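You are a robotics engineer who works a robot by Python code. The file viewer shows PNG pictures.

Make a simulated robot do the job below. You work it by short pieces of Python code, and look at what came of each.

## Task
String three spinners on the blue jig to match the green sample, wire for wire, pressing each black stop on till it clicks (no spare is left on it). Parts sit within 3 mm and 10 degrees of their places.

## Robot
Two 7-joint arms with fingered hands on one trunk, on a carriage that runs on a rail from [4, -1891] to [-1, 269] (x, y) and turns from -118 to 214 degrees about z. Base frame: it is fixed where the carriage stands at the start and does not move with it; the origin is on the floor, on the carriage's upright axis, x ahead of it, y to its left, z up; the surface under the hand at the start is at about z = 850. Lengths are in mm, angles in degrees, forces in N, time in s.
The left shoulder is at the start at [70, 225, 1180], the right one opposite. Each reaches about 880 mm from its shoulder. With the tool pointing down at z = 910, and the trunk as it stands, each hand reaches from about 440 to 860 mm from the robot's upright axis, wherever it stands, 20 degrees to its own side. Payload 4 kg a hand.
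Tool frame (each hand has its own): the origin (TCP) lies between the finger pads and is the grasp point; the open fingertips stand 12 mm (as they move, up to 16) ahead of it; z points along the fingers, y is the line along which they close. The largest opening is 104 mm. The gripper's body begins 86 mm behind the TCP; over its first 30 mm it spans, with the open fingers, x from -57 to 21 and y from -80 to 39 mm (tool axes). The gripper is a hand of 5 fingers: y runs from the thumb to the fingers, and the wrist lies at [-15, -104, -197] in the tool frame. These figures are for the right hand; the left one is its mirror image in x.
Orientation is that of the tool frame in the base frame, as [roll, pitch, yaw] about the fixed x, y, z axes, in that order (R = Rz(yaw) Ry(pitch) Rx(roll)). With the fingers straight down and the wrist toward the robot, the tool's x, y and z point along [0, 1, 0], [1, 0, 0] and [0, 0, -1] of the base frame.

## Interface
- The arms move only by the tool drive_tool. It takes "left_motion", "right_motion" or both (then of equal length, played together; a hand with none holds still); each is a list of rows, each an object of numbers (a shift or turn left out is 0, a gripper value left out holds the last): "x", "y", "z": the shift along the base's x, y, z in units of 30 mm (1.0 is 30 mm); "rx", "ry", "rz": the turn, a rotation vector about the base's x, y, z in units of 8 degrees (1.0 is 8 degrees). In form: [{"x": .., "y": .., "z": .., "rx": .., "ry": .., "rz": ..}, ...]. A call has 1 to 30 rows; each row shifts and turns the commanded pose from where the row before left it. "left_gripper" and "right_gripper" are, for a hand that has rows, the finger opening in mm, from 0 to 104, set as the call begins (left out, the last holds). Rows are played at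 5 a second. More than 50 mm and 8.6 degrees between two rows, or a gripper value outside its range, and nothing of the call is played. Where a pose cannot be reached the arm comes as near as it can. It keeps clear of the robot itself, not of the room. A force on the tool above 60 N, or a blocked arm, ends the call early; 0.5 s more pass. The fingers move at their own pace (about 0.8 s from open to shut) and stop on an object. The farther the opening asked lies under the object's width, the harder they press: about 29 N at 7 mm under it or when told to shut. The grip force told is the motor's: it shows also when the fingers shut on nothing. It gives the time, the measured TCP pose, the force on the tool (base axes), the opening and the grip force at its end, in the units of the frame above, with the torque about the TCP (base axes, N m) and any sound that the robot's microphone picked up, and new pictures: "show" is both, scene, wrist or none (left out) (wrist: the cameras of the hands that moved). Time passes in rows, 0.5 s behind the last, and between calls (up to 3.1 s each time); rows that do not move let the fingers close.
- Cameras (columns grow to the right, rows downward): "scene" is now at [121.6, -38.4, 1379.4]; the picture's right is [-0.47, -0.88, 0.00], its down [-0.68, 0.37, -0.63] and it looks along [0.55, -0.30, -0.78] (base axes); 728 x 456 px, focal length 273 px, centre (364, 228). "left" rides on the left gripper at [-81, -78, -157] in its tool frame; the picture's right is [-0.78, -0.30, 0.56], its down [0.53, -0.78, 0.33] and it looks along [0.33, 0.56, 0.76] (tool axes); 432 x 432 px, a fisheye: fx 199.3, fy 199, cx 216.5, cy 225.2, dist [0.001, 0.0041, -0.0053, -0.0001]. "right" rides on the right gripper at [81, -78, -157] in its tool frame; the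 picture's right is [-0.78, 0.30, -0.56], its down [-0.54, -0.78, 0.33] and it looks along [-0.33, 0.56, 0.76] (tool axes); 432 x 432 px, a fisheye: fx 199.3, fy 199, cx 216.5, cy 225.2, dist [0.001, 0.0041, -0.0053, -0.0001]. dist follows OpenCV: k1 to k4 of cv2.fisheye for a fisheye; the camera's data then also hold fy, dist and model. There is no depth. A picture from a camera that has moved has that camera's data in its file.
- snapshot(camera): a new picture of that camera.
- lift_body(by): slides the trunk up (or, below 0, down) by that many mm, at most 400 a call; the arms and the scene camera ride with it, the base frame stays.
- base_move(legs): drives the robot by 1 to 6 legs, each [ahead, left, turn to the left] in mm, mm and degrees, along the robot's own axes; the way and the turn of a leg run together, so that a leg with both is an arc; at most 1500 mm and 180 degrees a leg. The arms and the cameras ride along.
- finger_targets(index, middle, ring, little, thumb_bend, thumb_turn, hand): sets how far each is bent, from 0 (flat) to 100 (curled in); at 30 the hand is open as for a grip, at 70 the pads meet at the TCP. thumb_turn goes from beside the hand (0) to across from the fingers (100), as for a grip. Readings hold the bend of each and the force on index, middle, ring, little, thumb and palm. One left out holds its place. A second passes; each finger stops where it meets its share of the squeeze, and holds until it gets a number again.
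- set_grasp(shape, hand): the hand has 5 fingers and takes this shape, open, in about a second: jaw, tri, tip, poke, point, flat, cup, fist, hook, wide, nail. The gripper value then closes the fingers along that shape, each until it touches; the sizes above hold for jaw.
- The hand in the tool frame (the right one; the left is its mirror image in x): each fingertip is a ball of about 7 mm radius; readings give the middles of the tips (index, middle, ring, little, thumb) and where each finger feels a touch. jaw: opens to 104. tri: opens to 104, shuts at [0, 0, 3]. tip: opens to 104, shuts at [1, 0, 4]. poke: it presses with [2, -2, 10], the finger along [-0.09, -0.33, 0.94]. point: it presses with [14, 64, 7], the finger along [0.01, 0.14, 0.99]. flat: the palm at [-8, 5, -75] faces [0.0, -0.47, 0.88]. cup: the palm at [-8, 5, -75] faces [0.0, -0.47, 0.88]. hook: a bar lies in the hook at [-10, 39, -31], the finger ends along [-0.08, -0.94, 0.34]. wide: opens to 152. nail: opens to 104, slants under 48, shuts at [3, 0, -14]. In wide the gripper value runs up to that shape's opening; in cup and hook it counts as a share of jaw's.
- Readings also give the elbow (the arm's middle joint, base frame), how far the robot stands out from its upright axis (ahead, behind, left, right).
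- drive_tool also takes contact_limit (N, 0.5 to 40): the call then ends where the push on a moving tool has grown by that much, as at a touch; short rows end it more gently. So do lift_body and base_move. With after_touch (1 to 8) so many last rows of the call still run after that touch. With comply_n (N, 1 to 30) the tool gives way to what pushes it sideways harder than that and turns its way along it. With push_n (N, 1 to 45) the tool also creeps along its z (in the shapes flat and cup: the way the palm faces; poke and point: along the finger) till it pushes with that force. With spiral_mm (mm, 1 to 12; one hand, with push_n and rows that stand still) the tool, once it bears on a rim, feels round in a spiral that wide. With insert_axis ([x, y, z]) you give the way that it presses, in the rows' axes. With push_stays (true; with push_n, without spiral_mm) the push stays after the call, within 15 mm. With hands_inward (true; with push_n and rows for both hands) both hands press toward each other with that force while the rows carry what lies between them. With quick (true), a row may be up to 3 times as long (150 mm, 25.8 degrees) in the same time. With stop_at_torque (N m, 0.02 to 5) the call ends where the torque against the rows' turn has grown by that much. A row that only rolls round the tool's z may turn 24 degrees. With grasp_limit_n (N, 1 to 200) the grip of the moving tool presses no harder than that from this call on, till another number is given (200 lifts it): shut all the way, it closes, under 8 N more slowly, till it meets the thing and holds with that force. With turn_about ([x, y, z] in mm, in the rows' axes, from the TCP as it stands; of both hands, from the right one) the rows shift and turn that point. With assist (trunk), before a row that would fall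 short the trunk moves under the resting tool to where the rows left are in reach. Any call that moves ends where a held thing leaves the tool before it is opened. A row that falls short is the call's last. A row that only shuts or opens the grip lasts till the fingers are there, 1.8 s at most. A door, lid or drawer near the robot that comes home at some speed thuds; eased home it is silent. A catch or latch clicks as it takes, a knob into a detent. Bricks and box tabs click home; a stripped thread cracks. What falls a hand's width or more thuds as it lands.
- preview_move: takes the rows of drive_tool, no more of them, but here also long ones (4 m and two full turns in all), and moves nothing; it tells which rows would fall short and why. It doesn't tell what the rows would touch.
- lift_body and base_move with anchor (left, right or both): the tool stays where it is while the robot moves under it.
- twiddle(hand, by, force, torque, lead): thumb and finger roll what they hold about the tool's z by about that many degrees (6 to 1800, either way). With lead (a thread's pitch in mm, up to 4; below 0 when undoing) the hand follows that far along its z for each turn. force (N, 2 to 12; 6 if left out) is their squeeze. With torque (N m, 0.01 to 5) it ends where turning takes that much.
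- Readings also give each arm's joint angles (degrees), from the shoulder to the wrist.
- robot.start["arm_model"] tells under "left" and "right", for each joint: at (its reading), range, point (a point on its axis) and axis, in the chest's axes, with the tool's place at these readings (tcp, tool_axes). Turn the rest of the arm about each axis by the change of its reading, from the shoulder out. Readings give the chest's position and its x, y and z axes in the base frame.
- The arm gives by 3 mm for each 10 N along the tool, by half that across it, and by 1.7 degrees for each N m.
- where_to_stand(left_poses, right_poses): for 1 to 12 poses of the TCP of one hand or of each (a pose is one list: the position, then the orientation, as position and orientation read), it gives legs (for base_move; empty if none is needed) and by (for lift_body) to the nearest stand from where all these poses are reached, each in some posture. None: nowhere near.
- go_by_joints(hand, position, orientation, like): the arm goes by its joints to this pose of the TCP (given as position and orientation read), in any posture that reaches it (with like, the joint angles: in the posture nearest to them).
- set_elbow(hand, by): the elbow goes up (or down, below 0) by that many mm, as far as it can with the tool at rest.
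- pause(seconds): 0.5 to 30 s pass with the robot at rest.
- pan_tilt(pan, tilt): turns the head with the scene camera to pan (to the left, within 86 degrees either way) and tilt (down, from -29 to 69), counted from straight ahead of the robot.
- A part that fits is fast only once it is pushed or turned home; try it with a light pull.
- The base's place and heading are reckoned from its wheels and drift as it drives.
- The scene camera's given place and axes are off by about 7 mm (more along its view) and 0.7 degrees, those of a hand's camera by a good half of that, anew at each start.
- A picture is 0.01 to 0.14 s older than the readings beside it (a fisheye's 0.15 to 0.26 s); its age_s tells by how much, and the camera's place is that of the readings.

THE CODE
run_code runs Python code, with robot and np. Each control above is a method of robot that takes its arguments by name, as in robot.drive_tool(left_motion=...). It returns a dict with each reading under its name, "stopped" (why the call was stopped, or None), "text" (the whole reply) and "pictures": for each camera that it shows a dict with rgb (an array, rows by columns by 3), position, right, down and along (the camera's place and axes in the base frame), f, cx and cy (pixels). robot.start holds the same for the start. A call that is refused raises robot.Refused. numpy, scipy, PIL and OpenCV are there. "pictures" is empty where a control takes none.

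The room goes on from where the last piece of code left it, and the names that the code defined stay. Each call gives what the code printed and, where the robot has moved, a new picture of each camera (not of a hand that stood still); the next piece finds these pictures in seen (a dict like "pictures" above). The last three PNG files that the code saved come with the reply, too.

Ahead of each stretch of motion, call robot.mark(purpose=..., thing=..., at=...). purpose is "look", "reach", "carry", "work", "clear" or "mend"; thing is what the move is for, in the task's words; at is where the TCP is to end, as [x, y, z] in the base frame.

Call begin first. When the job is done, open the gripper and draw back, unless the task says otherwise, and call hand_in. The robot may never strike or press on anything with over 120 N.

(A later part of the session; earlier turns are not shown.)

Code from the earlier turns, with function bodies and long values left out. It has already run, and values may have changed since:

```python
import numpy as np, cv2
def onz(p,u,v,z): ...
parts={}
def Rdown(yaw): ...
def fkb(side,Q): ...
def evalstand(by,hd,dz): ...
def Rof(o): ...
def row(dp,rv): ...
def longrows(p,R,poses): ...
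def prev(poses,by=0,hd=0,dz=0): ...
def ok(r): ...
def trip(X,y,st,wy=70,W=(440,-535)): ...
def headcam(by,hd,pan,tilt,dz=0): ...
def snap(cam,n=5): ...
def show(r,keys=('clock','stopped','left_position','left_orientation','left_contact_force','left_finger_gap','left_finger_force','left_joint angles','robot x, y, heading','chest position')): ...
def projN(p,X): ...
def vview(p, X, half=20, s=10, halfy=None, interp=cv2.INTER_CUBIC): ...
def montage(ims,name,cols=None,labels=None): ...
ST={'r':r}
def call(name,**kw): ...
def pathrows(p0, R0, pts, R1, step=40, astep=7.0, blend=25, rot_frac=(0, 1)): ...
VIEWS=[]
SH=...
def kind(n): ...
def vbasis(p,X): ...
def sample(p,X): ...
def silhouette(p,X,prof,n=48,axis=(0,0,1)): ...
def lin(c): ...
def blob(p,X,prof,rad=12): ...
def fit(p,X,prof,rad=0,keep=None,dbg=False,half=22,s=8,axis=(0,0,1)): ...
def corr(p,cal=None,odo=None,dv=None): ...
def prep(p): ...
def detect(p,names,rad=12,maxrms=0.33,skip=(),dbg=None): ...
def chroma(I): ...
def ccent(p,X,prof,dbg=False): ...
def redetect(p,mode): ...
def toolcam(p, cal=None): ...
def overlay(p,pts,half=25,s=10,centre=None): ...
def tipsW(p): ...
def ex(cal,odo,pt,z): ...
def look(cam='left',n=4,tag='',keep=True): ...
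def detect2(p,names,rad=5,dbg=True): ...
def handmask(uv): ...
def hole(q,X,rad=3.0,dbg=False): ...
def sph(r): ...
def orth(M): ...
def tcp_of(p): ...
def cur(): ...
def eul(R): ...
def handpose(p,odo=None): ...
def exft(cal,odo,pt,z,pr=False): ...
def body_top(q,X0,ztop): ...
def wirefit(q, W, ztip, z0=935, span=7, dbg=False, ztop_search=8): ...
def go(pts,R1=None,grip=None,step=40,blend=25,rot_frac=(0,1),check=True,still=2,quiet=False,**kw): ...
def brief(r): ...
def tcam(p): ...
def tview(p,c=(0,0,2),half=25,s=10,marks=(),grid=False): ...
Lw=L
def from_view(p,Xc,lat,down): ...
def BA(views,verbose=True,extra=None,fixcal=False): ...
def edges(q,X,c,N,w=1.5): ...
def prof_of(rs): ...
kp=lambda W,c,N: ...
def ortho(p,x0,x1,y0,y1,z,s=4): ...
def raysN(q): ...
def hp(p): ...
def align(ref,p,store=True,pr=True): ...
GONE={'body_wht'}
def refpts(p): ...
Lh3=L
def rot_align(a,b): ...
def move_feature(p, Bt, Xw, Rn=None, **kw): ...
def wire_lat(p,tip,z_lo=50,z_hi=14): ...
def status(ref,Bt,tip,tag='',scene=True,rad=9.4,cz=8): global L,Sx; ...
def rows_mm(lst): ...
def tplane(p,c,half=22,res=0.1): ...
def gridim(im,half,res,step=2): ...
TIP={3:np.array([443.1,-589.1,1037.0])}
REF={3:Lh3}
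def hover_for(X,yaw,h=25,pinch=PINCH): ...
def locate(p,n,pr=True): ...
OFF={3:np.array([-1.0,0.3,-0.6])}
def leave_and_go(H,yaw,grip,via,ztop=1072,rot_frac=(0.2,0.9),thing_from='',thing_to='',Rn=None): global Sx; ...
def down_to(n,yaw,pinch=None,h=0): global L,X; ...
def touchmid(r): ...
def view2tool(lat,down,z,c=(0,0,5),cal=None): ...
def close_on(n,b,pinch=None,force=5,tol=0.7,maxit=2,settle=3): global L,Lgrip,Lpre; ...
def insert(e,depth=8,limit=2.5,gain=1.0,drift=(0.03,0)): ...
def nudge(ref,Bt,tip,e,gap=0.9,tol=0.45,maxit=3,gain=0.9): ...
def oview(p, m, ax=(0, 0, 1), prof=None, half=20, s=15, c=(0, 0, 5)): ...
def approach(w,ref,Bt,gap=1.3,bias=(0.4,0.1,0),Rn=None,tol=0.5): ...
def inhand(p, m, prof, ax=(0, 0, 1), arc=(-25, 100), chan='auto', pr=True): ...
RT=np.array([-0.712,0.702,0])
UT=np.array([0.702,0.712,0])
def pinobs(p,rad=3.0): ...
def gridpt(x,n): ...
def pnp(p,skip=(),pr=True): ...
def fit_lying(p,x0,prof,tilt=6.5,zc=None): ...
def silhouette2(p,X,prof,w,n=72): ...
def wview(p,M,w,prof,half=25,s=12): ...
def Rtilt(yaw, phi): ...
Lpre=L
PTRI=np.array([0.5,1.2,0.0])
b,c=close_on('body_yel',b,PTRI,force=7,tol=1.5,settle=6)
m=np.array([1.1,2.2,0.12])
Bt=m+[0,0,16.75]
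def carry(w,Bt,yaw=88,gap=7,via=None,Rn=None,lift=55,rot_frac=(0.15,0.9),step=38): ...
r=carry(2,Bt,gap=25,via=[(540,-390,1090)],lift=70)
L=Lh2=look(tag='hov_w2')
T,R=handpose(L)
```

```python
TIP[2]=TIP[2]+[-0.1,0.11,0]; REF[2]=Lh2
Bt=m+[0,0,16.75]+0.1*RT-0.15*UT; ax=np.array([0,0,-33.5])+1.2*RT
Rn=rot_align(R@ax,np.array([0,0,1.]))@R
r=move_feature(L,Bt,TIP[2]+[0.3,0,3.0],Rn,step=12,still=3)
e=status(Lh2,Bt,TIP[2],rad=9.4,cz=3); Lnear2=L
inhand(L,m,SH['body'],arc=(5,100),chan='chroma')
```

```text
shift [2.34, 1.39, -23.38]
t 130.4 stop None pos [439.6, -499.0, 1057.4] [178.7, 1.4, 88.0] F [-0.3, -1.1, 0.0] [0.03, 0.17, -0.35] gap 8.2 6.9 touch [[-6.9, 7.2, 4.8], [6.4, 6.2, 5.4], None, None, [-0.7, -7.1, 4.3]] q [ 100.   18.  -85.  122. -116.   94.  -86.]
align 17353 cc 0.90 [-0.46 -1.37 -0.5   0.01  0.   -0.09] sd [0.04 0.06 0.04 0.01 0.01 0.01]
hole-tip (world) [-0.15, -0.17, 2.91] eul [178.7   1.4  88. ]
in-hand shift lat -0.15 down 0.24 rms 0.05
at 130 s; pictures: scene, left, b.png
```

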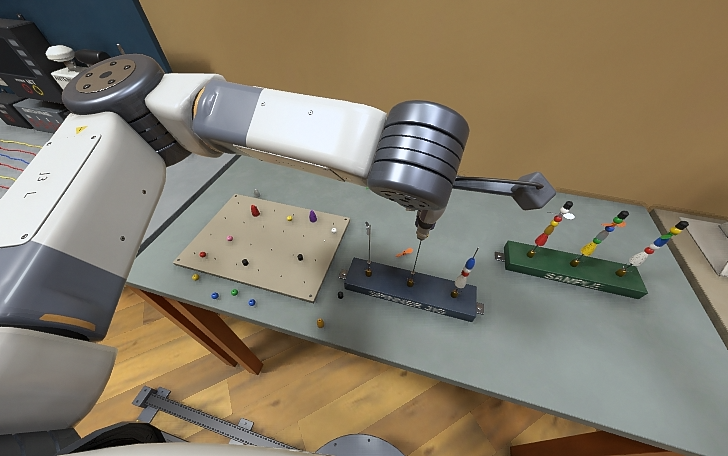

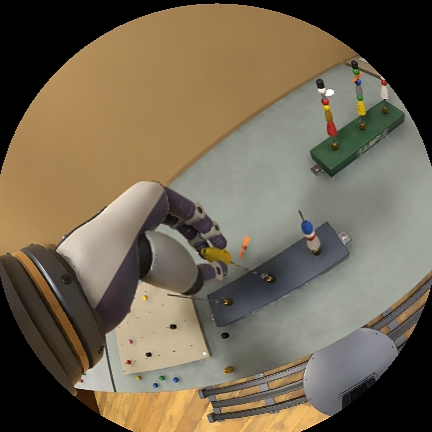

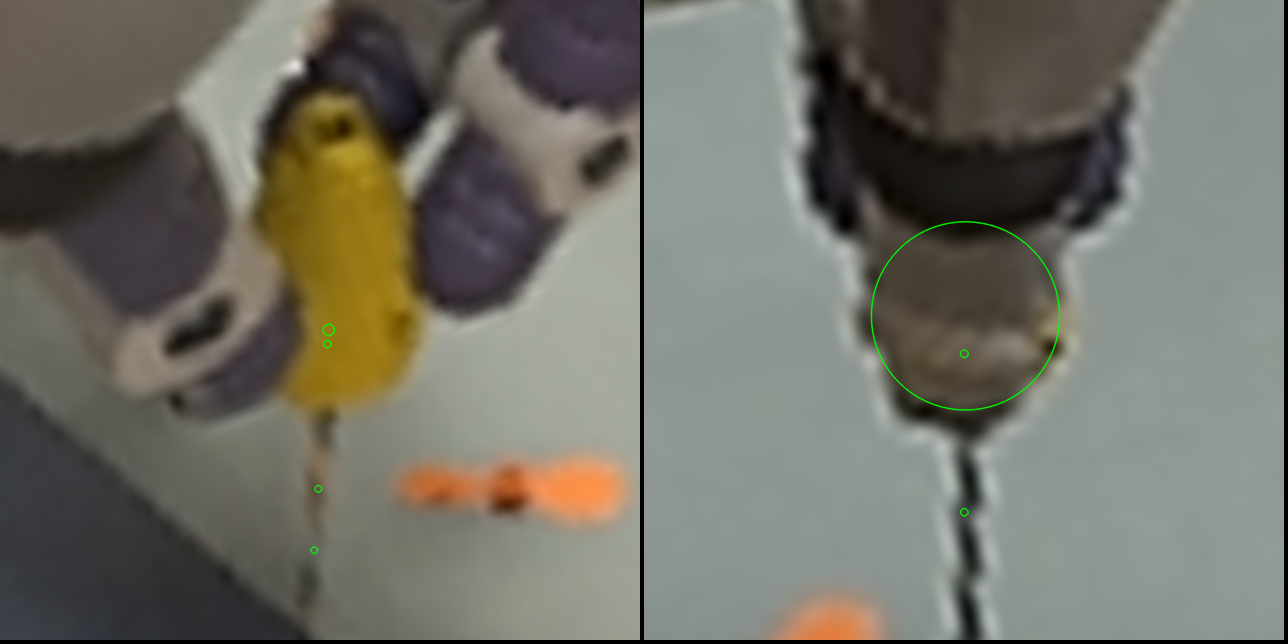

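```python
robot.mark(purpose='work',thing='yellow body onto wire 2',at=[440,-499,1009])
r=insert(np.array([-0.55,-0.25,2.9]),depth=45,limit=3,drift=(0.015,0))
e=status(Lnear2,Bt,TIP[2],rad=9.4,cz=3,scene=False)
```

```text
t 132.5 stop stopped in row 8 (left hand): the force on the tool changed by as much as was asked; the commanded pose now lies on the row's line, as far along as the tool got pos [441.3, -498.7, 1053.7] [178.7, 1.4, 88.0] F [-0.1, 0.0, 1.1] None gap 8.3 7.0 touch [[-6.8, 6.7, 5.2], [5.0, 5.6, 4.4], None, None, [-3.2, -7.2, 4.1]] q [  99.   18.  -85.  121. -117.   94.  -86.]
  >> stopped in row 8 (left hand): the force on the tool changed by as much as was asked; the commanded pose now lies on the row's line, as far along as the tool got
align 17942 cc 0.91 [-0.25 -1.21  0.98 -0.05  0.13  0.03] sd [0.03 0.05 0.03 0.01 0.01 0.01]
hole-tip (world) [2.41, 0.39, -0.52] eul [178.8   1.4  88. ]
at 132 s; pictures: scene, left, b.png
```

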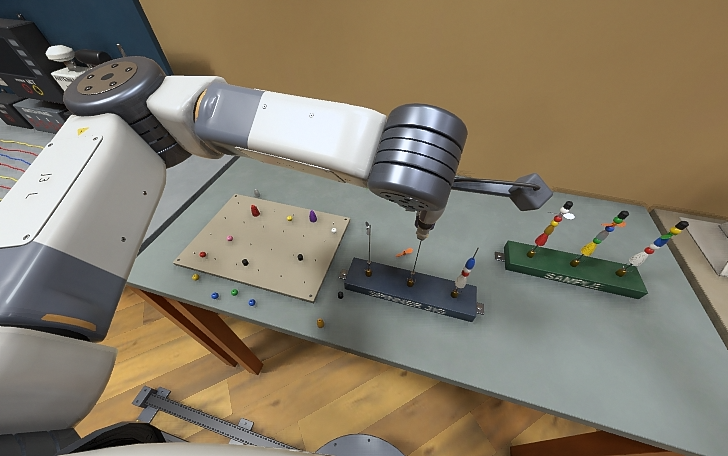

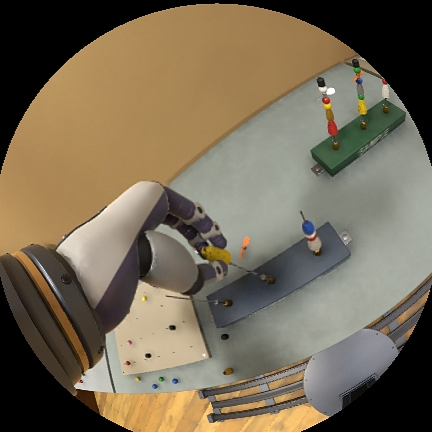

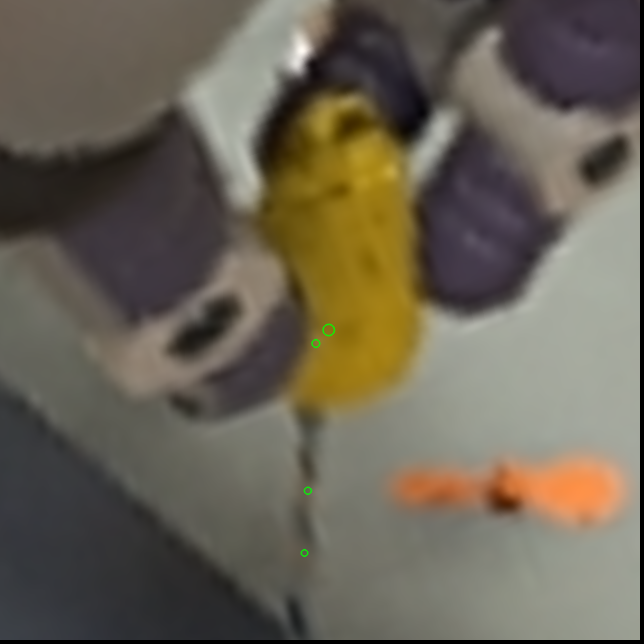

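```python
s=inhand(L,m,SH['body'],arc=(5,100),chan='chroma')
Bt=m+[0,0,16.75]+(s[0]-0.15)*RT-(s[1]+0.05)/0.81*UT; T,R=handpose(L); e=T+R@Bt-TIP[2]; print(e)
e=nudge(Lnear2,Bt,TIP[2],e,gap=1.0,maxit=1,gain=1.0)
s=inhand(L,m,SH['body'],arc=(5,100),chan='chroma')
Sx=look('scene',8,keep=False); T,R=handpose(L)
montage([oview(L,m,prof=SH['body'],half=22,s=14),overlay(Sx,[(TIP[2],0.4),(T+R@(Bt-[0,0,3]),9.4),(TIP[2]-[0,0,25],0.4)],22,14,centre=TIP[2]+[0,0,0])],'a.png')
```

```text
in-hand shift lat -0.07 down 0.21 rms 0.03
[ 2.1  0.5 -0.5]
nudge [-2.06, -0.51, 1.53] False [-0.01, 0.14, -0.08]
align 18168 cc 0.98 [-0.45 -0.15  0.9  -0.02  0.    0.04] sd [0.02 0.03 0.02 0.   0.   0.  ]
hole-tip (world) [-0.15, 0.06, 0.42] eul [178.8   1.4  88. ]
in-hand shift lat -0.22 down 0.26 rms 0.08
at 133 s; pictures: scene, b.png, a.png
```

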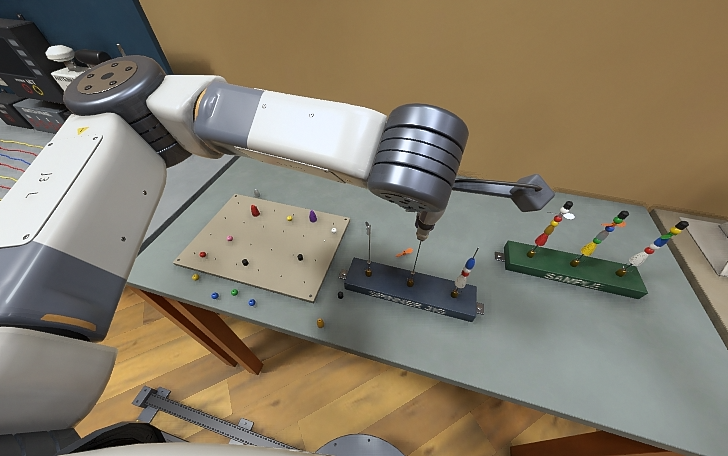

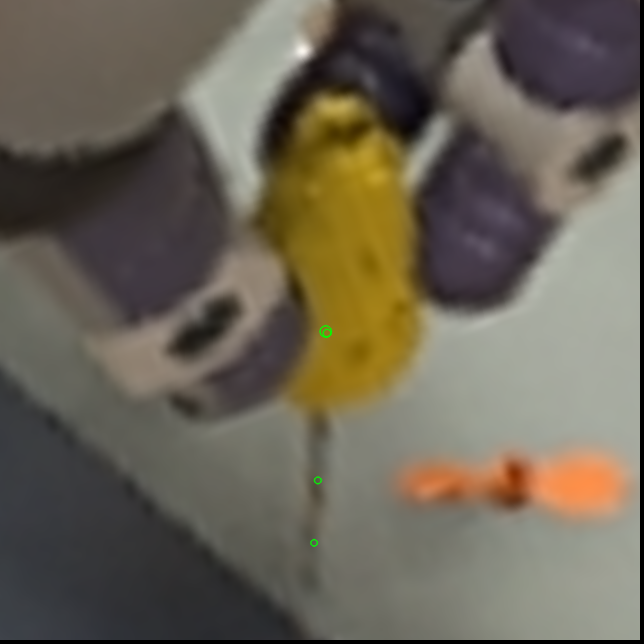

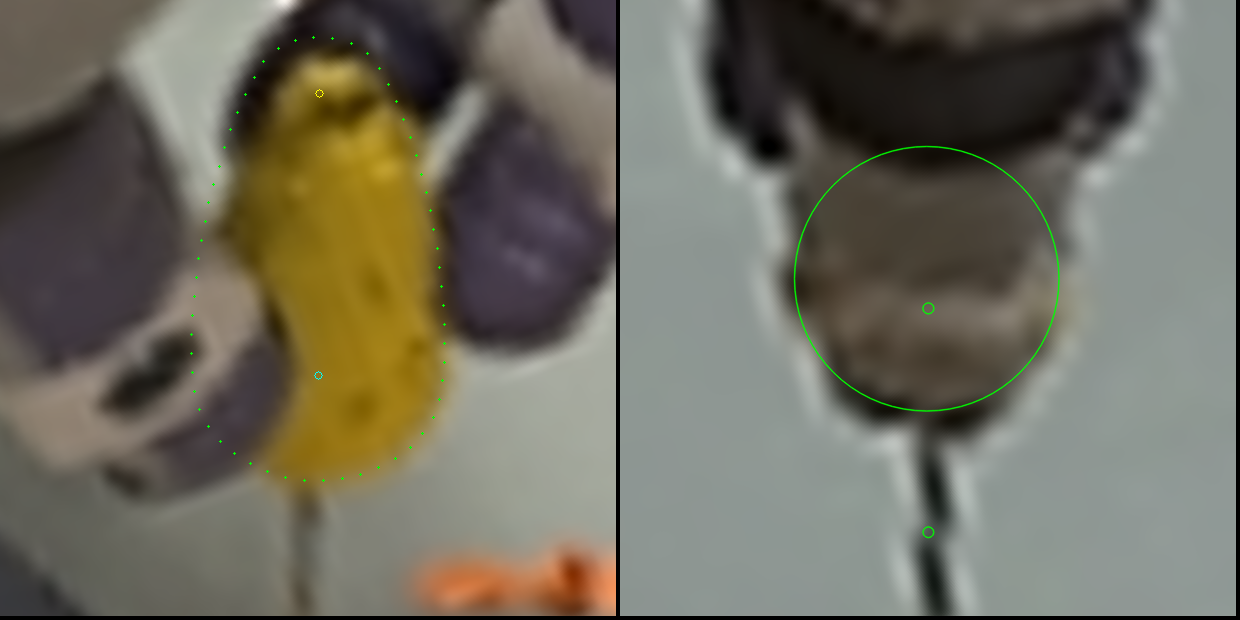

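```python
r=insert(np.array([0,0,0.5]),depth=45,limit=3,drift=(0.015,0))
e=status(Lnear2,Bt,TIP[2],rad=9.4,cz=3,scene=False)
```

```text
t 136.5 stop None pos [439.6, -498.5, 1008.1] [178.7, 1.4, 88.0] F [0.6, -1.0, -0.1] None gap 9.4 4.6 touch [[-6.4, 7.6, 5.1], [5.2, 6.1, 5.5], None, None, [-2.8, -7.0, 4.0]] q [  95.   18.  -90.  123. -123.   92.  -83.]
align 16346 cc 0.76 [ 0.75 -1.21  1.45  0.05 -0.03 -0.03] sd [0.05 0.08 0.05 0.01 0.01 0.01]
hole-tip (world) [0.53, 0.07, -43.86] eul [178.8   1.3  88. ]
at 136 s; pictures: scene, left, b.png
```

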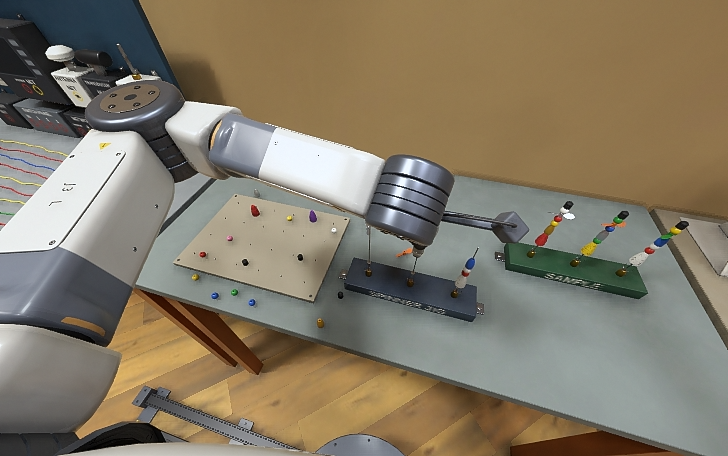

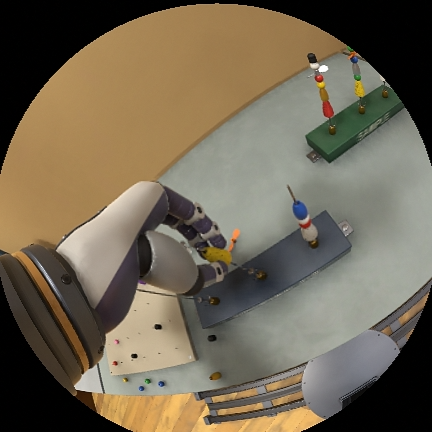

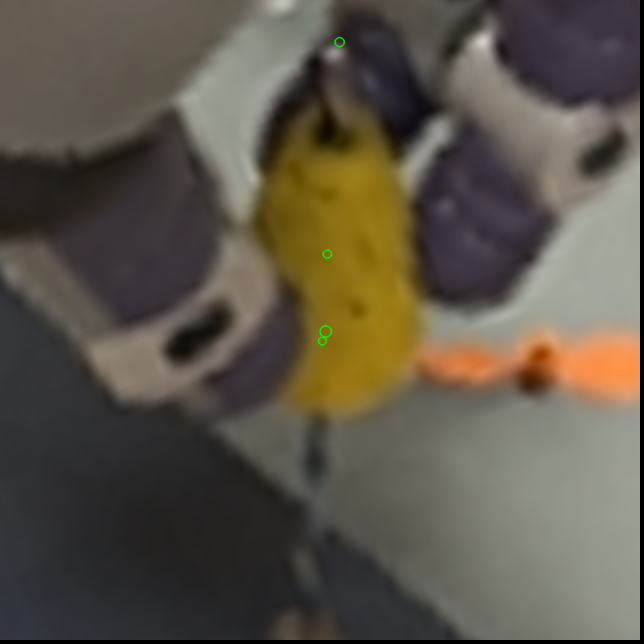

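```python
PTRI=np.array([0.9,2.0,2.3])
print(parts['body_red'])
H=hover_for(parts['body_red'],104,h=33,pinch=PTRI)
r=leave_and_go(H,104,29,[(490,-360,1080),H+[-5,-25,80]],thing_from='yellow body',thing_to='red body')
L=look(tag='hov_rb'); pnp(L); T,R=handpose(L); q=corr(L)
h=hole(q,parts['body_red']+[0,0,16],3.5); Xh=onz(q,*h['uv'],895.0); print(Xh)
b=R.T@(parts['body_red']-T); print(b); inhand(L,b,SH['body'],arc=(-25,130),chan='chroma')
Sx=look('scene',6,keep=False)
montage([oview(L,b,prof=SH['body'],c=b,half=25,s=12),vview(corr(Sx),(443,-499,965),25,6,50)],'a.png')
```

```text
[547.1 -66.9 878.8]
t 142.1 stop None pos [546.6, -69.3, 913.5] [179.8, 0.0, 103.6] F [0.3, 0.0, 0.7] [0.28, 0.11, -0.83] gap 28.3 0.1 touch None q [  80.   68.  -90.  101. -124.   56. -129.]
pnp {'yel1': 0.18, 'red2': 0.08, 'pink': 0.47, 'stop2': 0.31} pins [0.34 0.26 0.21 0.22 0.08 0.46 0.26 0.49 0.1  0.55 0.05 0.25] dv [-0.44  1.3  -0.26 -0.01 -0.03  0.03] sd [0.12 0.13 0.22]
[546.5 -67.6 895. ]
[ 0.6  0.8 34.5]
in-hand shift lat -0.15 down -0.51 rms 0.06
at 142 s; pictures: scene, left, a.png
```

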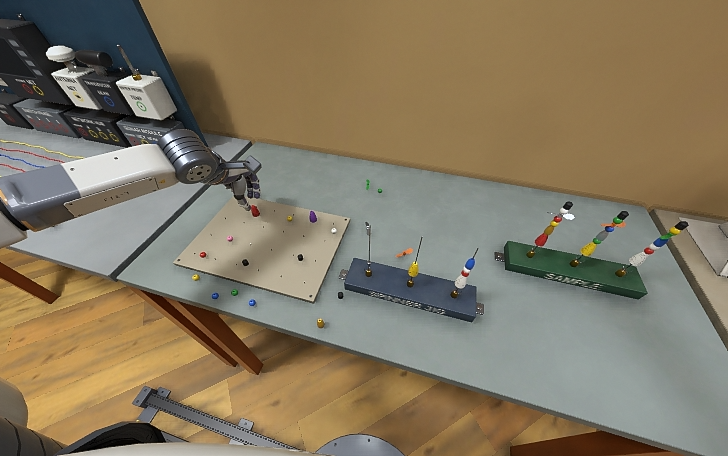

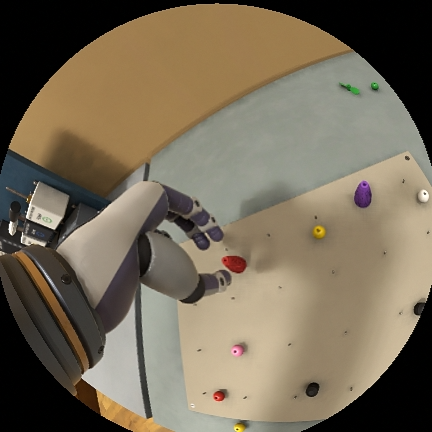

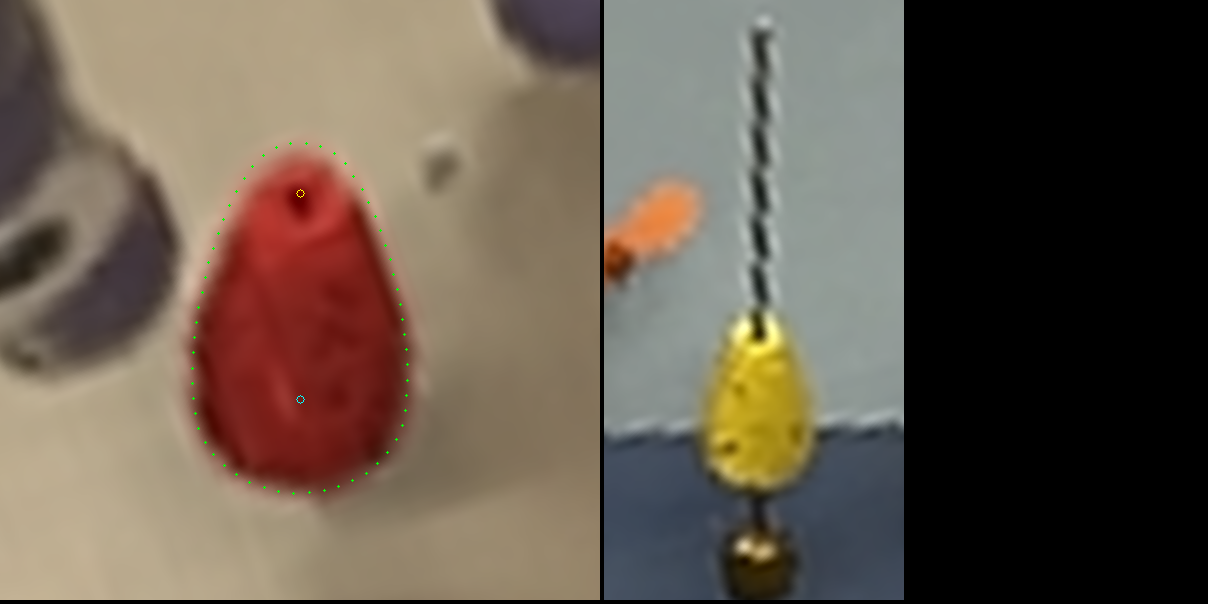

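```python
parts['body_red']=np.array([546.9,-67.0,878.75])
b=down_to('body_red',104,PTRI)
s0=inhand(L,b,SH['body'],arc=(5,100)); s0c=inhand(L,b,SH['body'],arc=(5,100),chan='chroma')
assert np.abs(s0).max()<1.2
b,c=close_on('body_red',b,PTRI,force=7,tol=1.5,settle=6); print(ST['r']['left_finger forces'])
s1=inhand(L,b,SH['body'],arc=(5,100)); s1c=inhand(L,b,SH['body'],arc=(5,100),chan='chroma')
montage([oview(Lpre,b,prof=SH['body'],half=22,s=14),oview(L,b,prof=SH['body'],half=22,s=14)],'a.png')
```

```text
shift [-1.06, -0.54, -32.15]
t 144.0 stop None pos [545.4, -69.7, 883.3] [179.7, 0.0, 104.0] F [0.1, 0.2, 0.3] [-0.11, 0.1, 0.46] gap 28.3 0.1 touch None q [  77.   67.  -90.  100. -127.   53. -126.]
pnp {'yel1': 0.24, 'red2': 0.17, 'pink': 0.55, 'stop2': 0.44} pins [0.2  0.13 0.17 0.13 0.16 0.17 0.73 0.5  0.19 0.91 0.26] dv [ 0.17  2.53  0.3   0.02 -0.02 -0.01] sd [0.1  0.11 0.2 ]
part in tool (map) [1.23, 2.16, 3.15]
in-hand shift lat 0.17 down -0.02 rms 0.15
in-hand shift lat -0.23 down -0.14 rms 0.05
t 146.2 stop None pos [545.3, -69.6, 883.3] [179.7, 0.0, 104.0] F [0.5, 0.2, -0.3] [0.05, 0.01, 0.13] gap 7.6 7.0 touch [[-4.8, 4.4, 5.0], [6.9, 5.9, 3.7], None, None, [1.9, -6.3, 4.0]] q [  77.   67.  -90.  100. -127.   53. -126.]
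[[-8.9, 7.6, 4.0], [9.2, 11.3, 3.0], [24.1, -6.7, -63.5], [35.9, -6.9, -69.1], [0.1, -11.7, 2.6]]
old place in tool [1.22, 2.19, 3.06]
touch mid [-1.4 -0.9  4.5]
[2.7, 3.6, 0.0, 0.0, 5.7, 0.0]
in-hand shift lat -0.90 down -0.41 rms 0.10
in-hand shift lat -1.36 down -0.72 rms 0.13
at 146 s; pictures: scene, left, a.png
```

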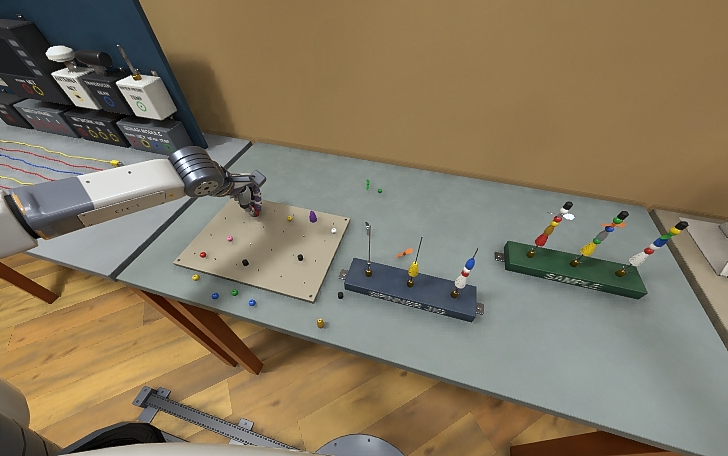

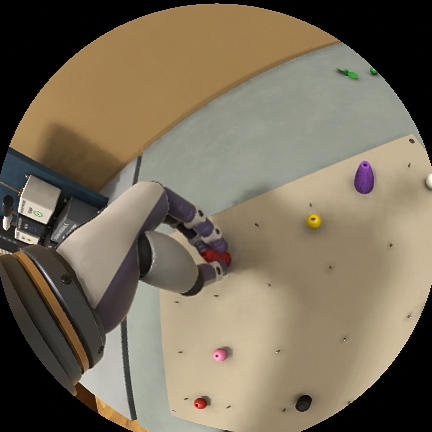

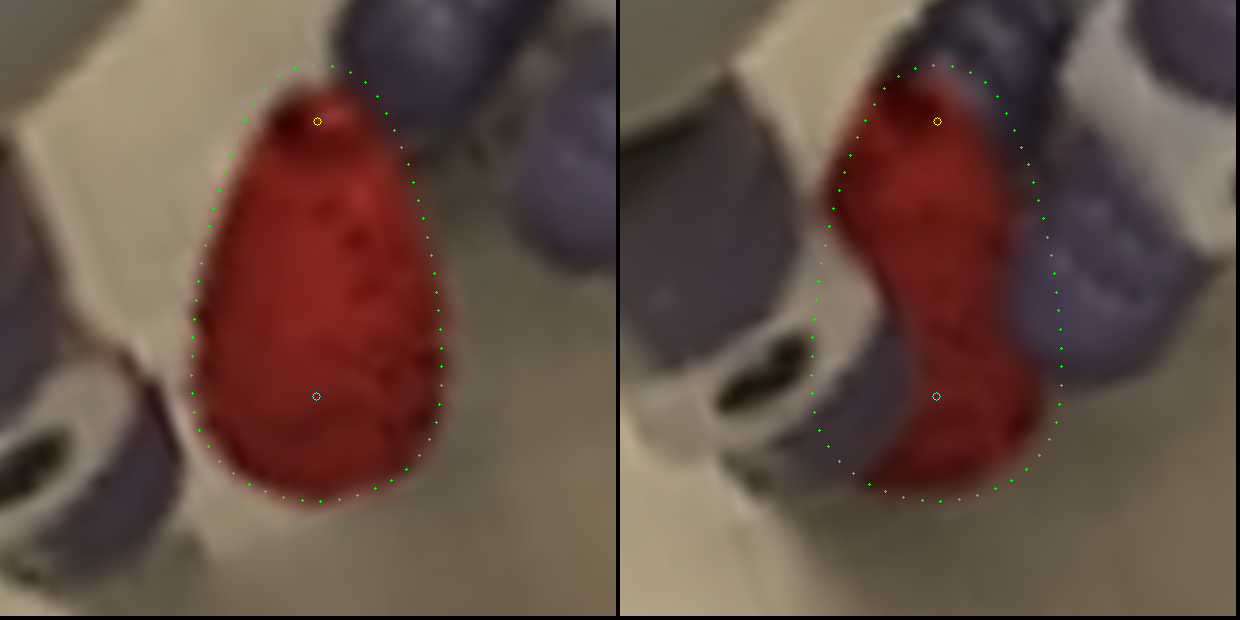

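```python
GONE.add('body_red')
m=np.array([2.42,1.84,3.06]); Bt=m+[0,0,16.75]; OFF[1]=np.array([0.,0.3,-0.6]); sref=(s0,s0c)
robot.mark(purpose='carry',thing='red body',at=list(TIP[1]+[0,0,24]))
r=carry(1,Bt,gap=25,via=[(485,-320,1085)],lift=70); print(r['left_fingertips'],r['left_finger forces'])
L=Lh1=look(tag='hov_w1'); pnp(L); T,R=handpose(L); print(T, 'hole-tip',T+R@Bt-TIP[1])
d1=align(Lh2,L,store=False); d2=align(Lw,L,store=False)
inhand(L,m,SH['body'],arc=(15,100)); inhand(L,m,SH['body'],arc=(15,100),chan='chroma')
montage([oview(L,m,prof=SH['body'],half=22,s=14),overlay(L,[(TIP[1],0.3),(TIP[1]-[0,0,20],0.3)],16,19,centre=TIP[1]-[0,0,5]),overlay(L,[(TIP[2],0.3),(TIP[2]-[0,0,20],0.3)],16,19,centre=TIP[2]-[0,0,5]),overlay(L,[(TIP[3],0.3),(TIP[3]-[0,0,10],0.3)],16,19,centre=TIP[3]-[0,0,5])],'a.png',2)
```

```text
t 149.9 stop None pos [437.6, -409.4, 1082.4] [-179.9, 0.1, 87.9] F [-0.5, -0.3, -0.1] [0.22, -0.21, -0.35] gap 7.6 6.9 touch [[-5.7, 4.2, 5.1], [7.5, 6.3, 3.7], None, None, [2.0, -6.5, 3.7]] q [ 102.   34.  -81.  127. -110.   93.  -97.]
[[-8.9, 7.6, 4.0], [9.2, 11.3, 3.0], [25.2, -3.9, -65.3], [36.6, -5.4, -70.2], [0.1, -11.7, 2.6]] [2.5, 3.6, 0.0, 0.0, 5.5, 0.0]
pnp {'yel2': 0.13, 'red2': 0.08, 'pink': 0.16, 'grn1': 0.2, 'grn2': 0.1, 'blu1': 0.06, 'blu2': 0.12, 'stop2': 0.06, 'stop3': 0.07} pins [] dv [ 0.22  0.78 -0.14 -0.02 -0.02 -0.01] sd [0.36 0.39 0.42]
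[ 439.1 -408.9 1081.4] hole-tip [-0.6  2.9 24.6]
align 16144 cc 0.82 [-0.34  1.41 -0.28 -0.14  0.04 -0.13] sd [0.07 0.11 0.07 0.01 0.01 0.01]
align 14013 cc 0.90 [-0.11  1.3  -0.09 -0.07 -0.08 -0.09] sd [0.05 0.09 0.07 0.01 0.01 0.01]
in-hand shift lat -0.04 down -0.07 rms 0.06
in-hand shift lat -0.09 down -0.03 rms 0.05
at 150 s; pictures: scene, left, a.png
```

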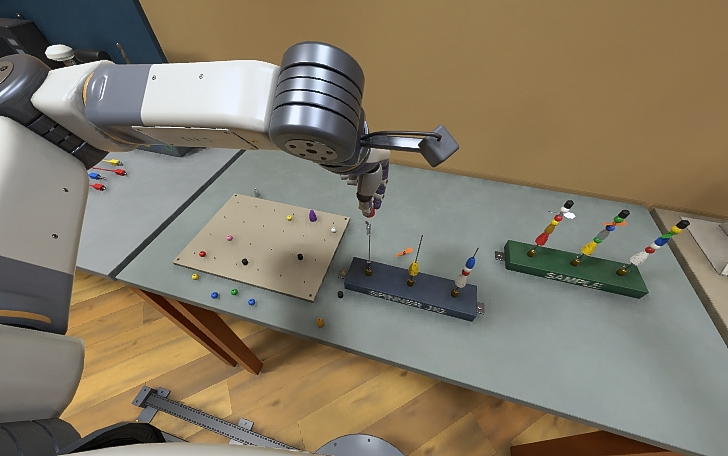

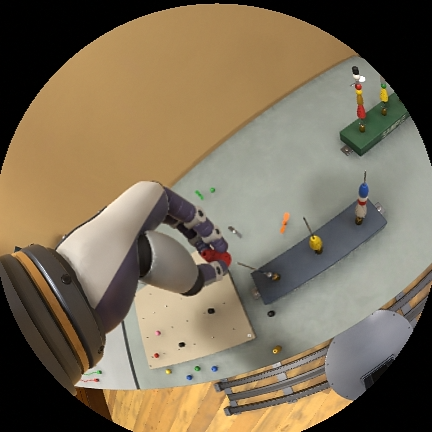

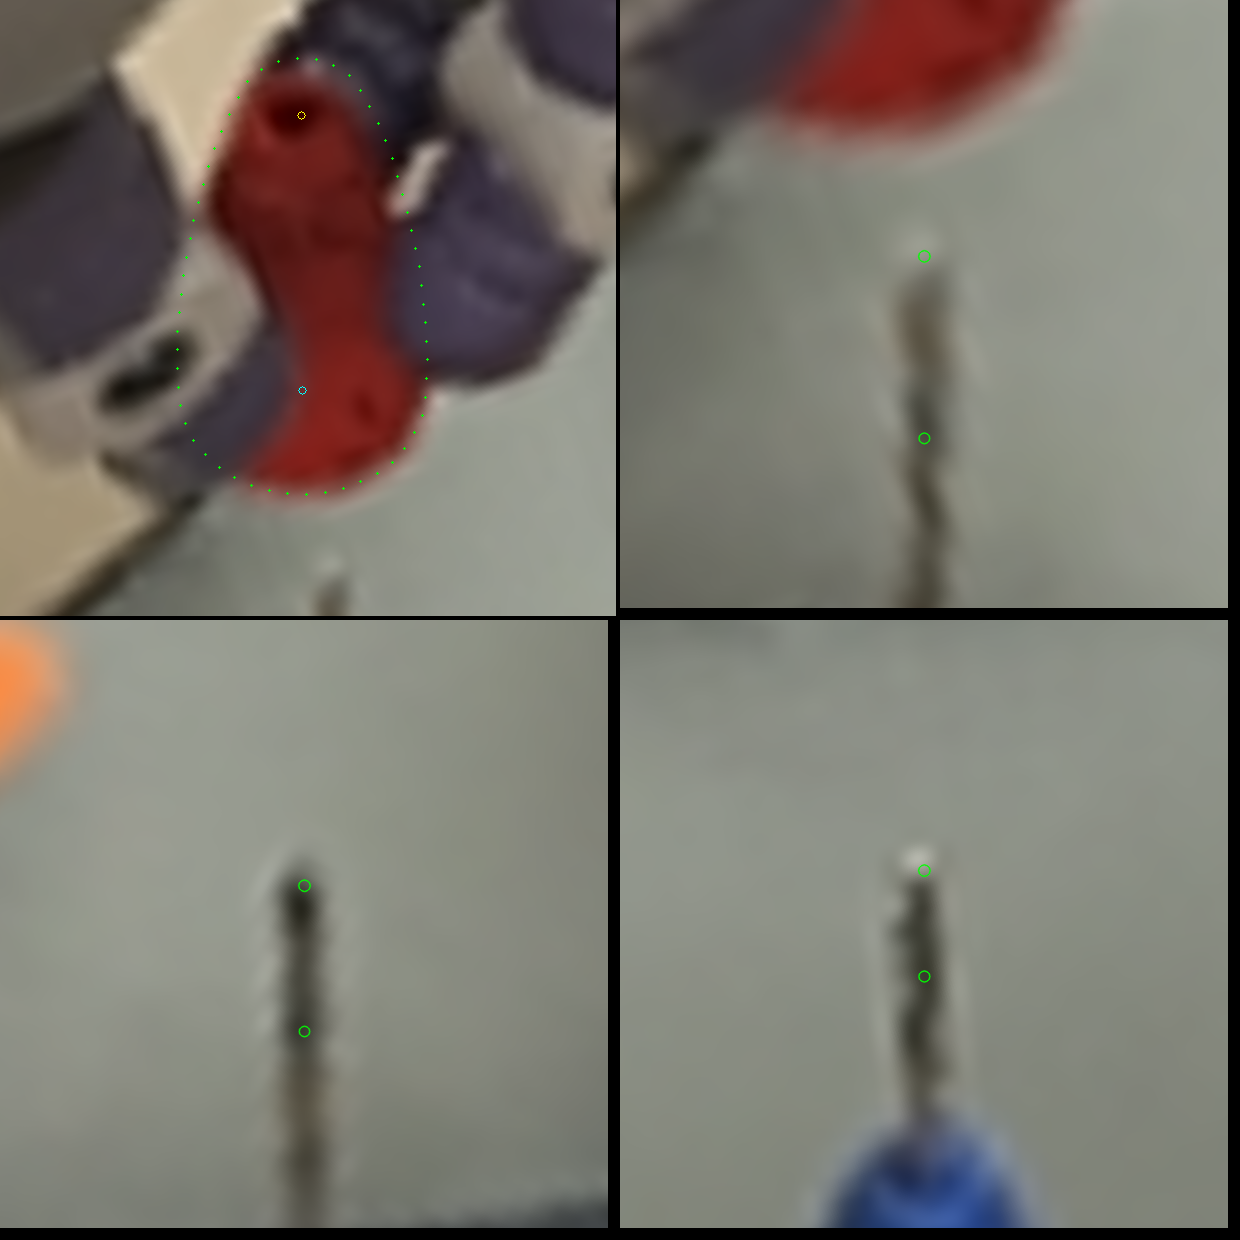

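```python
REF[1]=Lh1
def settle_over(w,ref,getBt,first_gap=2.5,gap=0.9,tol=0.45,maxit=3,Rn=None):
    # come down near the tip, then centre with short nudges; getBt() re-measures the held part in the picture L
    Bt=getBt()
    r=move_feature(L,Bt,TIP[w]+[0,0,first_gap],Rn,step=12,still=3,**({'contact_limit':3} if first_gap<2.4 else {}))
    return centre(w,ref,getBt,gap,tol,maxit)
def centre(w,ref,getBt,gap=0.9,tol=0.45,maxit=3):
    global L
    for it in range(maxit+1):
        L=look(keep=False); align(ref,L,pr=False); Bt=getBt(); T,R=handpose(L); e=T+R@Bt-TIP[w]; print('hole-tip',e.round(2).tolist())
        if (np.hypot(e[0],e[1])<tol and e[2]<gap+0.9) or it==maxit: break
        d=np.array([-e[0]*0.9,-e[1]*0.9,gap-e[2]]); r=call('drive_tool',left_motion=rows_mm([d,(0,0,0),(0,0,0)]),contact_limit=3)
        if r['stopped']: print(r['stopped'])
    montage([tview(L,c=(0,0,12),half=26,s=12,marks=[(R.T@(TIP[w]-T),0.4),(Bt,0.6),(R.T@(TIP[w]-[0,0,20]-T),0.4),(R.T@(TIP[w]-[0,0,35]-T),0.4)])],'a.png')
    return e,Bt
def gb():
    s=inhand(L,m,SH['body'],arc=(15,100),pr=False); print('  in hand',s.round(2).tolist()); return m+[0,0,16.75]+(s[0]-0.05)*RT-s[1]/0.81*UT
e,Bt=settle_over(1,Lh1,gb); Lnear1=L
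if np.hypot(e[0],e[1])<0.55:
    robot.mark(purpose='work',thing='red body onto wire 1',at=[440,-411,1012])
    r=insert(np.array([0,0,e[2]]),depth=45,limit=3,drift=(0.01,0))
    e=status(Lnear1,Bt,TIP[1],scene=False)
```

```text
in hand [-0.04, -0.07]
shift [0.55, -3.05, -22.07]
t 151.0 stop None pos [438.3, -411.6, 1060.1] [-179.9, 0.1, 87.9] F [0.3, -0.1, 0.3] [0.09, -0.19, -0.02] gap 7.6 7.4 touch [[-4.2, 3.6, 5.5], [6.8, 5.5, 4.3], None, None, [1.4, -6.1, 4.4]] q [  99.   33.  -83.  128. -113.   92.  -95.]
  in hand [-0.11, -0.01]
hole-tip [0.15, -0.43, 2.91]
  in hand [-0.05, -0.07]
hole-tip [0.37, -0.74, 0.68]
  in hand [-0.35, -0.44]
hole-tip [0.47, -0.16, 0.7]
  in hand [-0.06, 0.02]
hole-tip [-0.65, -1.07, 1.69]
at 154 s; pictures: scene, left, a.png
```

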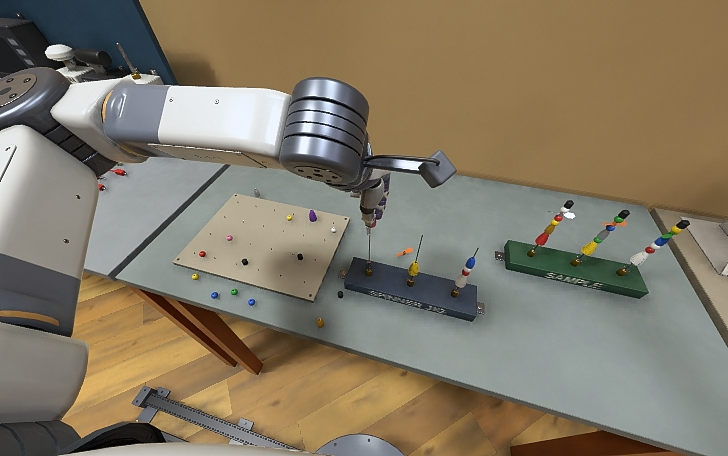

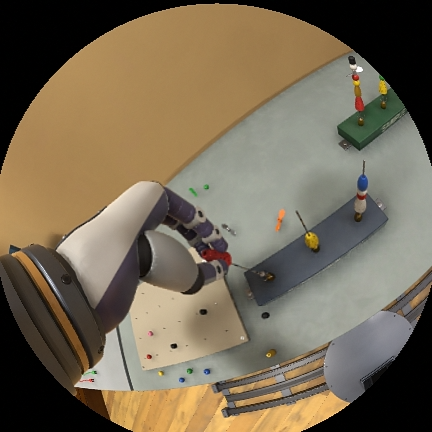

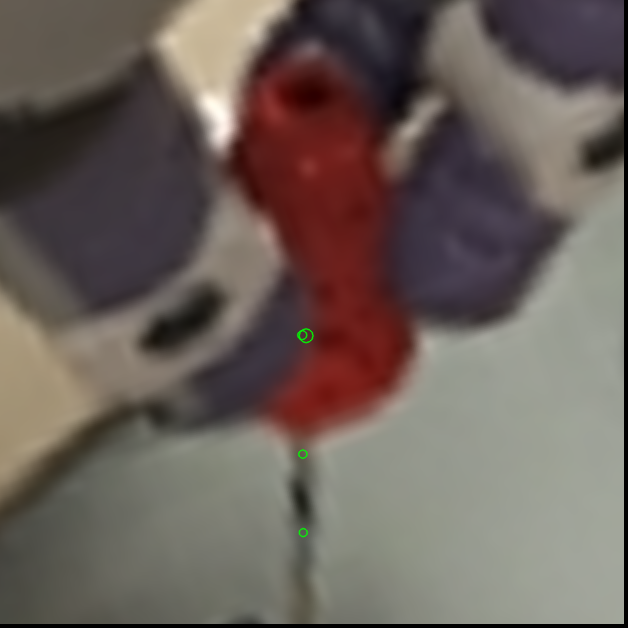

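```python
robot.mark(purpose='carry',thing='red body onto wire 1',at=[441.5,-409.5,1058])
e,Bt=centre(1,Lnear1,gb,gap=0.9,tol=0.55,maxit=1)
```

```text
in hand [-0.05, 0.01]
hole-tip [-0.63, -1.06, 1.69]
  in hand [-0.47, 0.27]
hole-tip [-0.85, 0.51, 0.83]
at 155 s; pictures: scene, a.png
```

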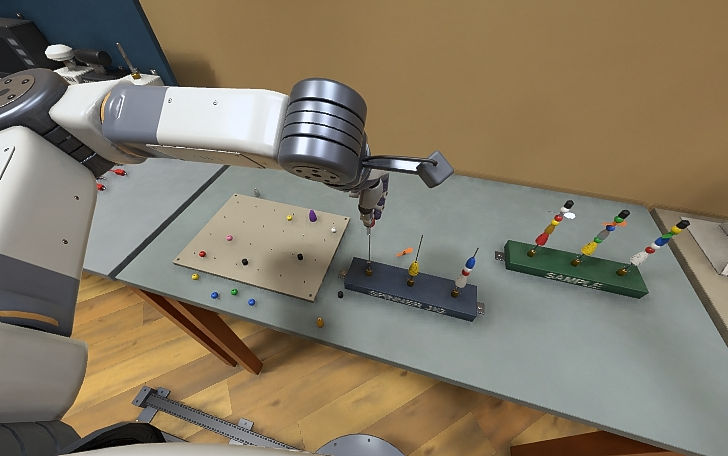

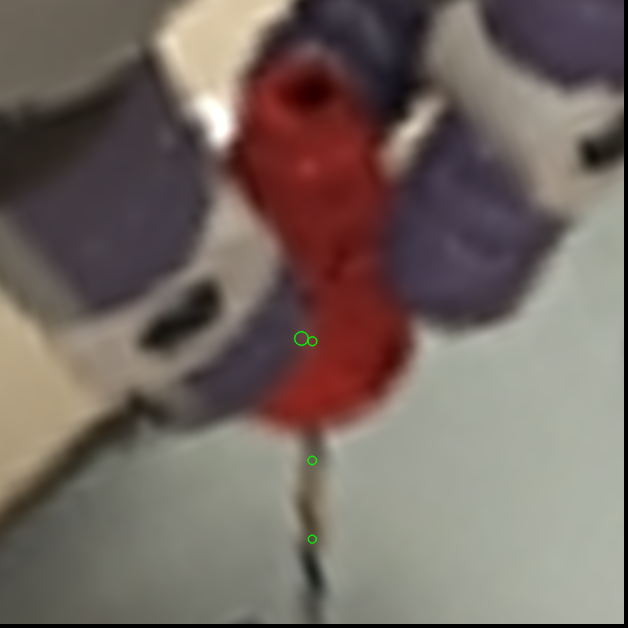

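```python
robot.mark(purpose='work',thing='thread red body on wire 1',at=[441.5,-409.5,1012])
r=insert(e,depth=45,limit=3,gain=0.8,drift=(0.01,0))
e2=status(Lnear1,gb(),TIP[1],scene=True)
```

```text
t 158.0 stop None pos [441.8, -411.2, 1012.4] [-179.9, 0.1, 88.0] F [-0.4, -0.6, 0.0] None gap 6.4 6.5 touch [[-4.4, 1.6, 4.6], [8.0, 6.5, 4.0], None, None, [1.3, -7.1, 3.9]] q [  95.   34.  -88.  130. -121.   89.  -92.]
  in hand [-0.47, 0.27]
align 15459 cc 0.81 [-0.04 -1.05  1.28  0.12  0.02  0.12] sd [0.05 0.08 0.07 0.01 0.01 0.01]
hole-tip (world) [0.6, -0.26, -43.83] eul [-179.9    0.    88. ]
at 158 s; pictures: scene, left, b.png
```

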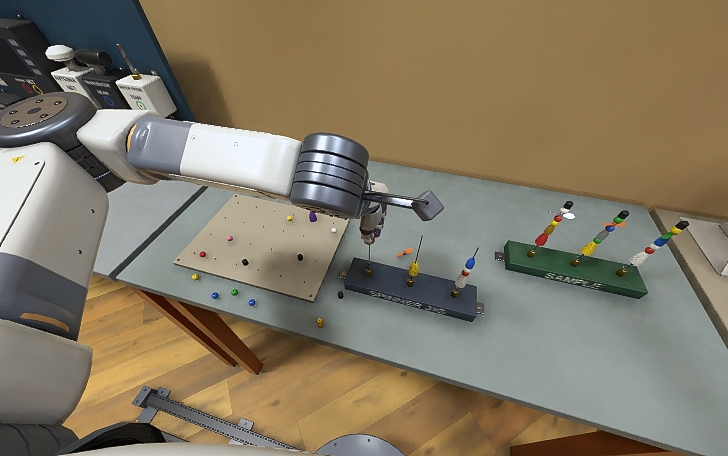

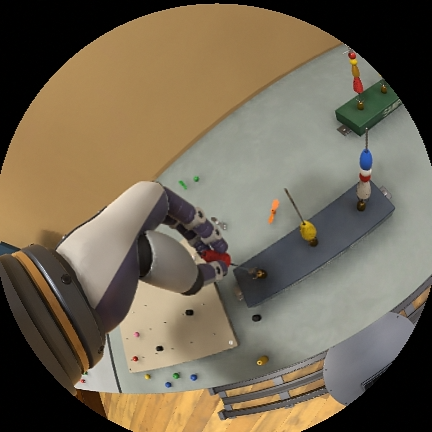

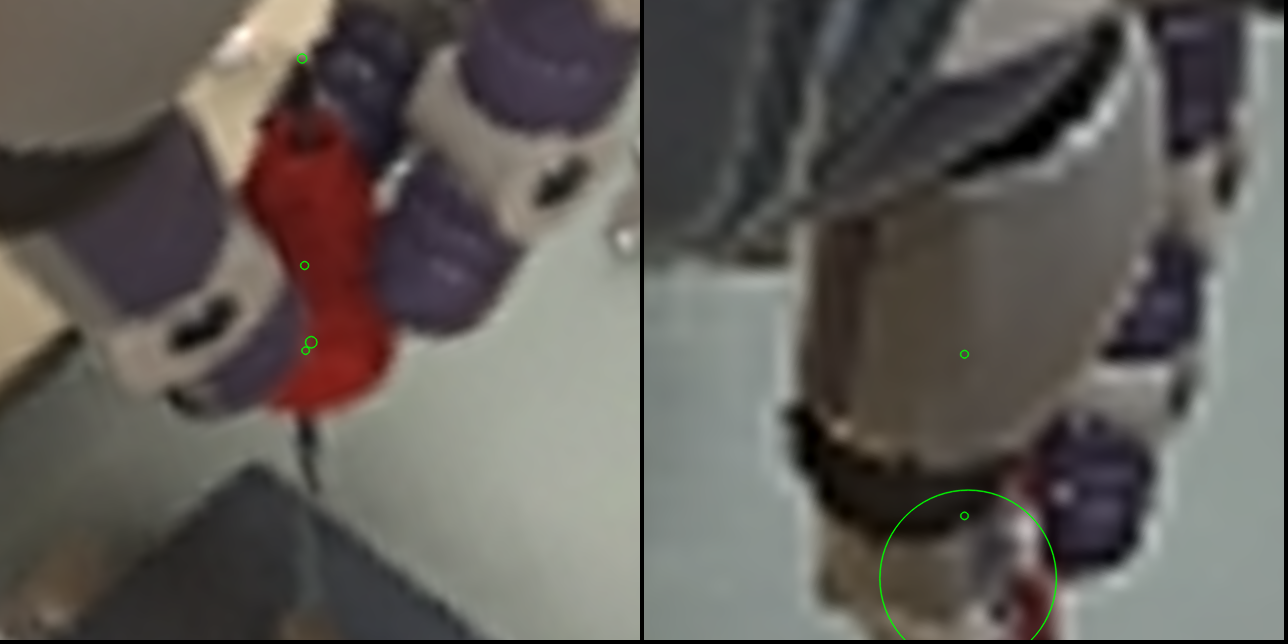

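```python
p0,R0=cur()
robot.mark(purpose='clear',thing='red body',at=[p0[0],p0[1],1078])
up=1078-p0[2]
r=call('drive_tool',left_motion=rows_mm([(0,0,0),(0,0,0)]+[(0,0,up*f) for f in (0.12,0.3,0.38,0.2)]),left_gripper=30); brief(r)
Sx=look('scene',3,keep=False)
H=hover_for(parts['grn1'],88,25)
robot.mark(purpose='reach',thing='green bead',at=list(H))
r=call('set_grasp',shape='tip',hand='left'); brief(r)
r=go([(600,-385,1050),(H[0]-8,H[1],H[2]+50),H],88,grip=21,step=45,blend=60,still=3)
L=look(tag='hov_grn1'); pnp(L,skip=('grn1',)); X=locate(L,'grn1')
montage([overlay(L,[(X,6.65)],30,10),overlay(Sx,[(TIP[1],0.5)],75,4,centre=(441,-450,950))],'a.png')
```

```text
t 160.5 stop None pos [441.9, -411.5, 1079.4] [-179.9, 0.1, 88.0] F [-0.1, 0.1, -0.6] None gap 29.6 0.1 touch None q [ 101.   33.  -82.  127. -110.   92.  -96.]
t 161.4 stop None pos [441.7, -411.5, 1079.5] [-179.9, 0.1, 88.0] F [-0.1, 0.0, 0.7] None gap 97.7 0.0 touch None q [ 101.   33.  -82.  127. -110.   92.  -96.]
t 165.1 stop None pos [741.1, -358.1, 886.3] [-179.9, -0.1, 88.2] F [-0.3, -0.4, -0.1] [-0.07, 0.01, -0.47] gap 20.8 0.1 touch None q [  81.   14.  -90.   55. -120.   53. -138.]
pnp: no landmarks
grn1 at [ 741.3 -359.8  856.7] was [ 741.9 -360.4  856.7] in tool [-1.87, 0.17, 29.36]
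at 165 s; pictures: scene, left, a.png
```

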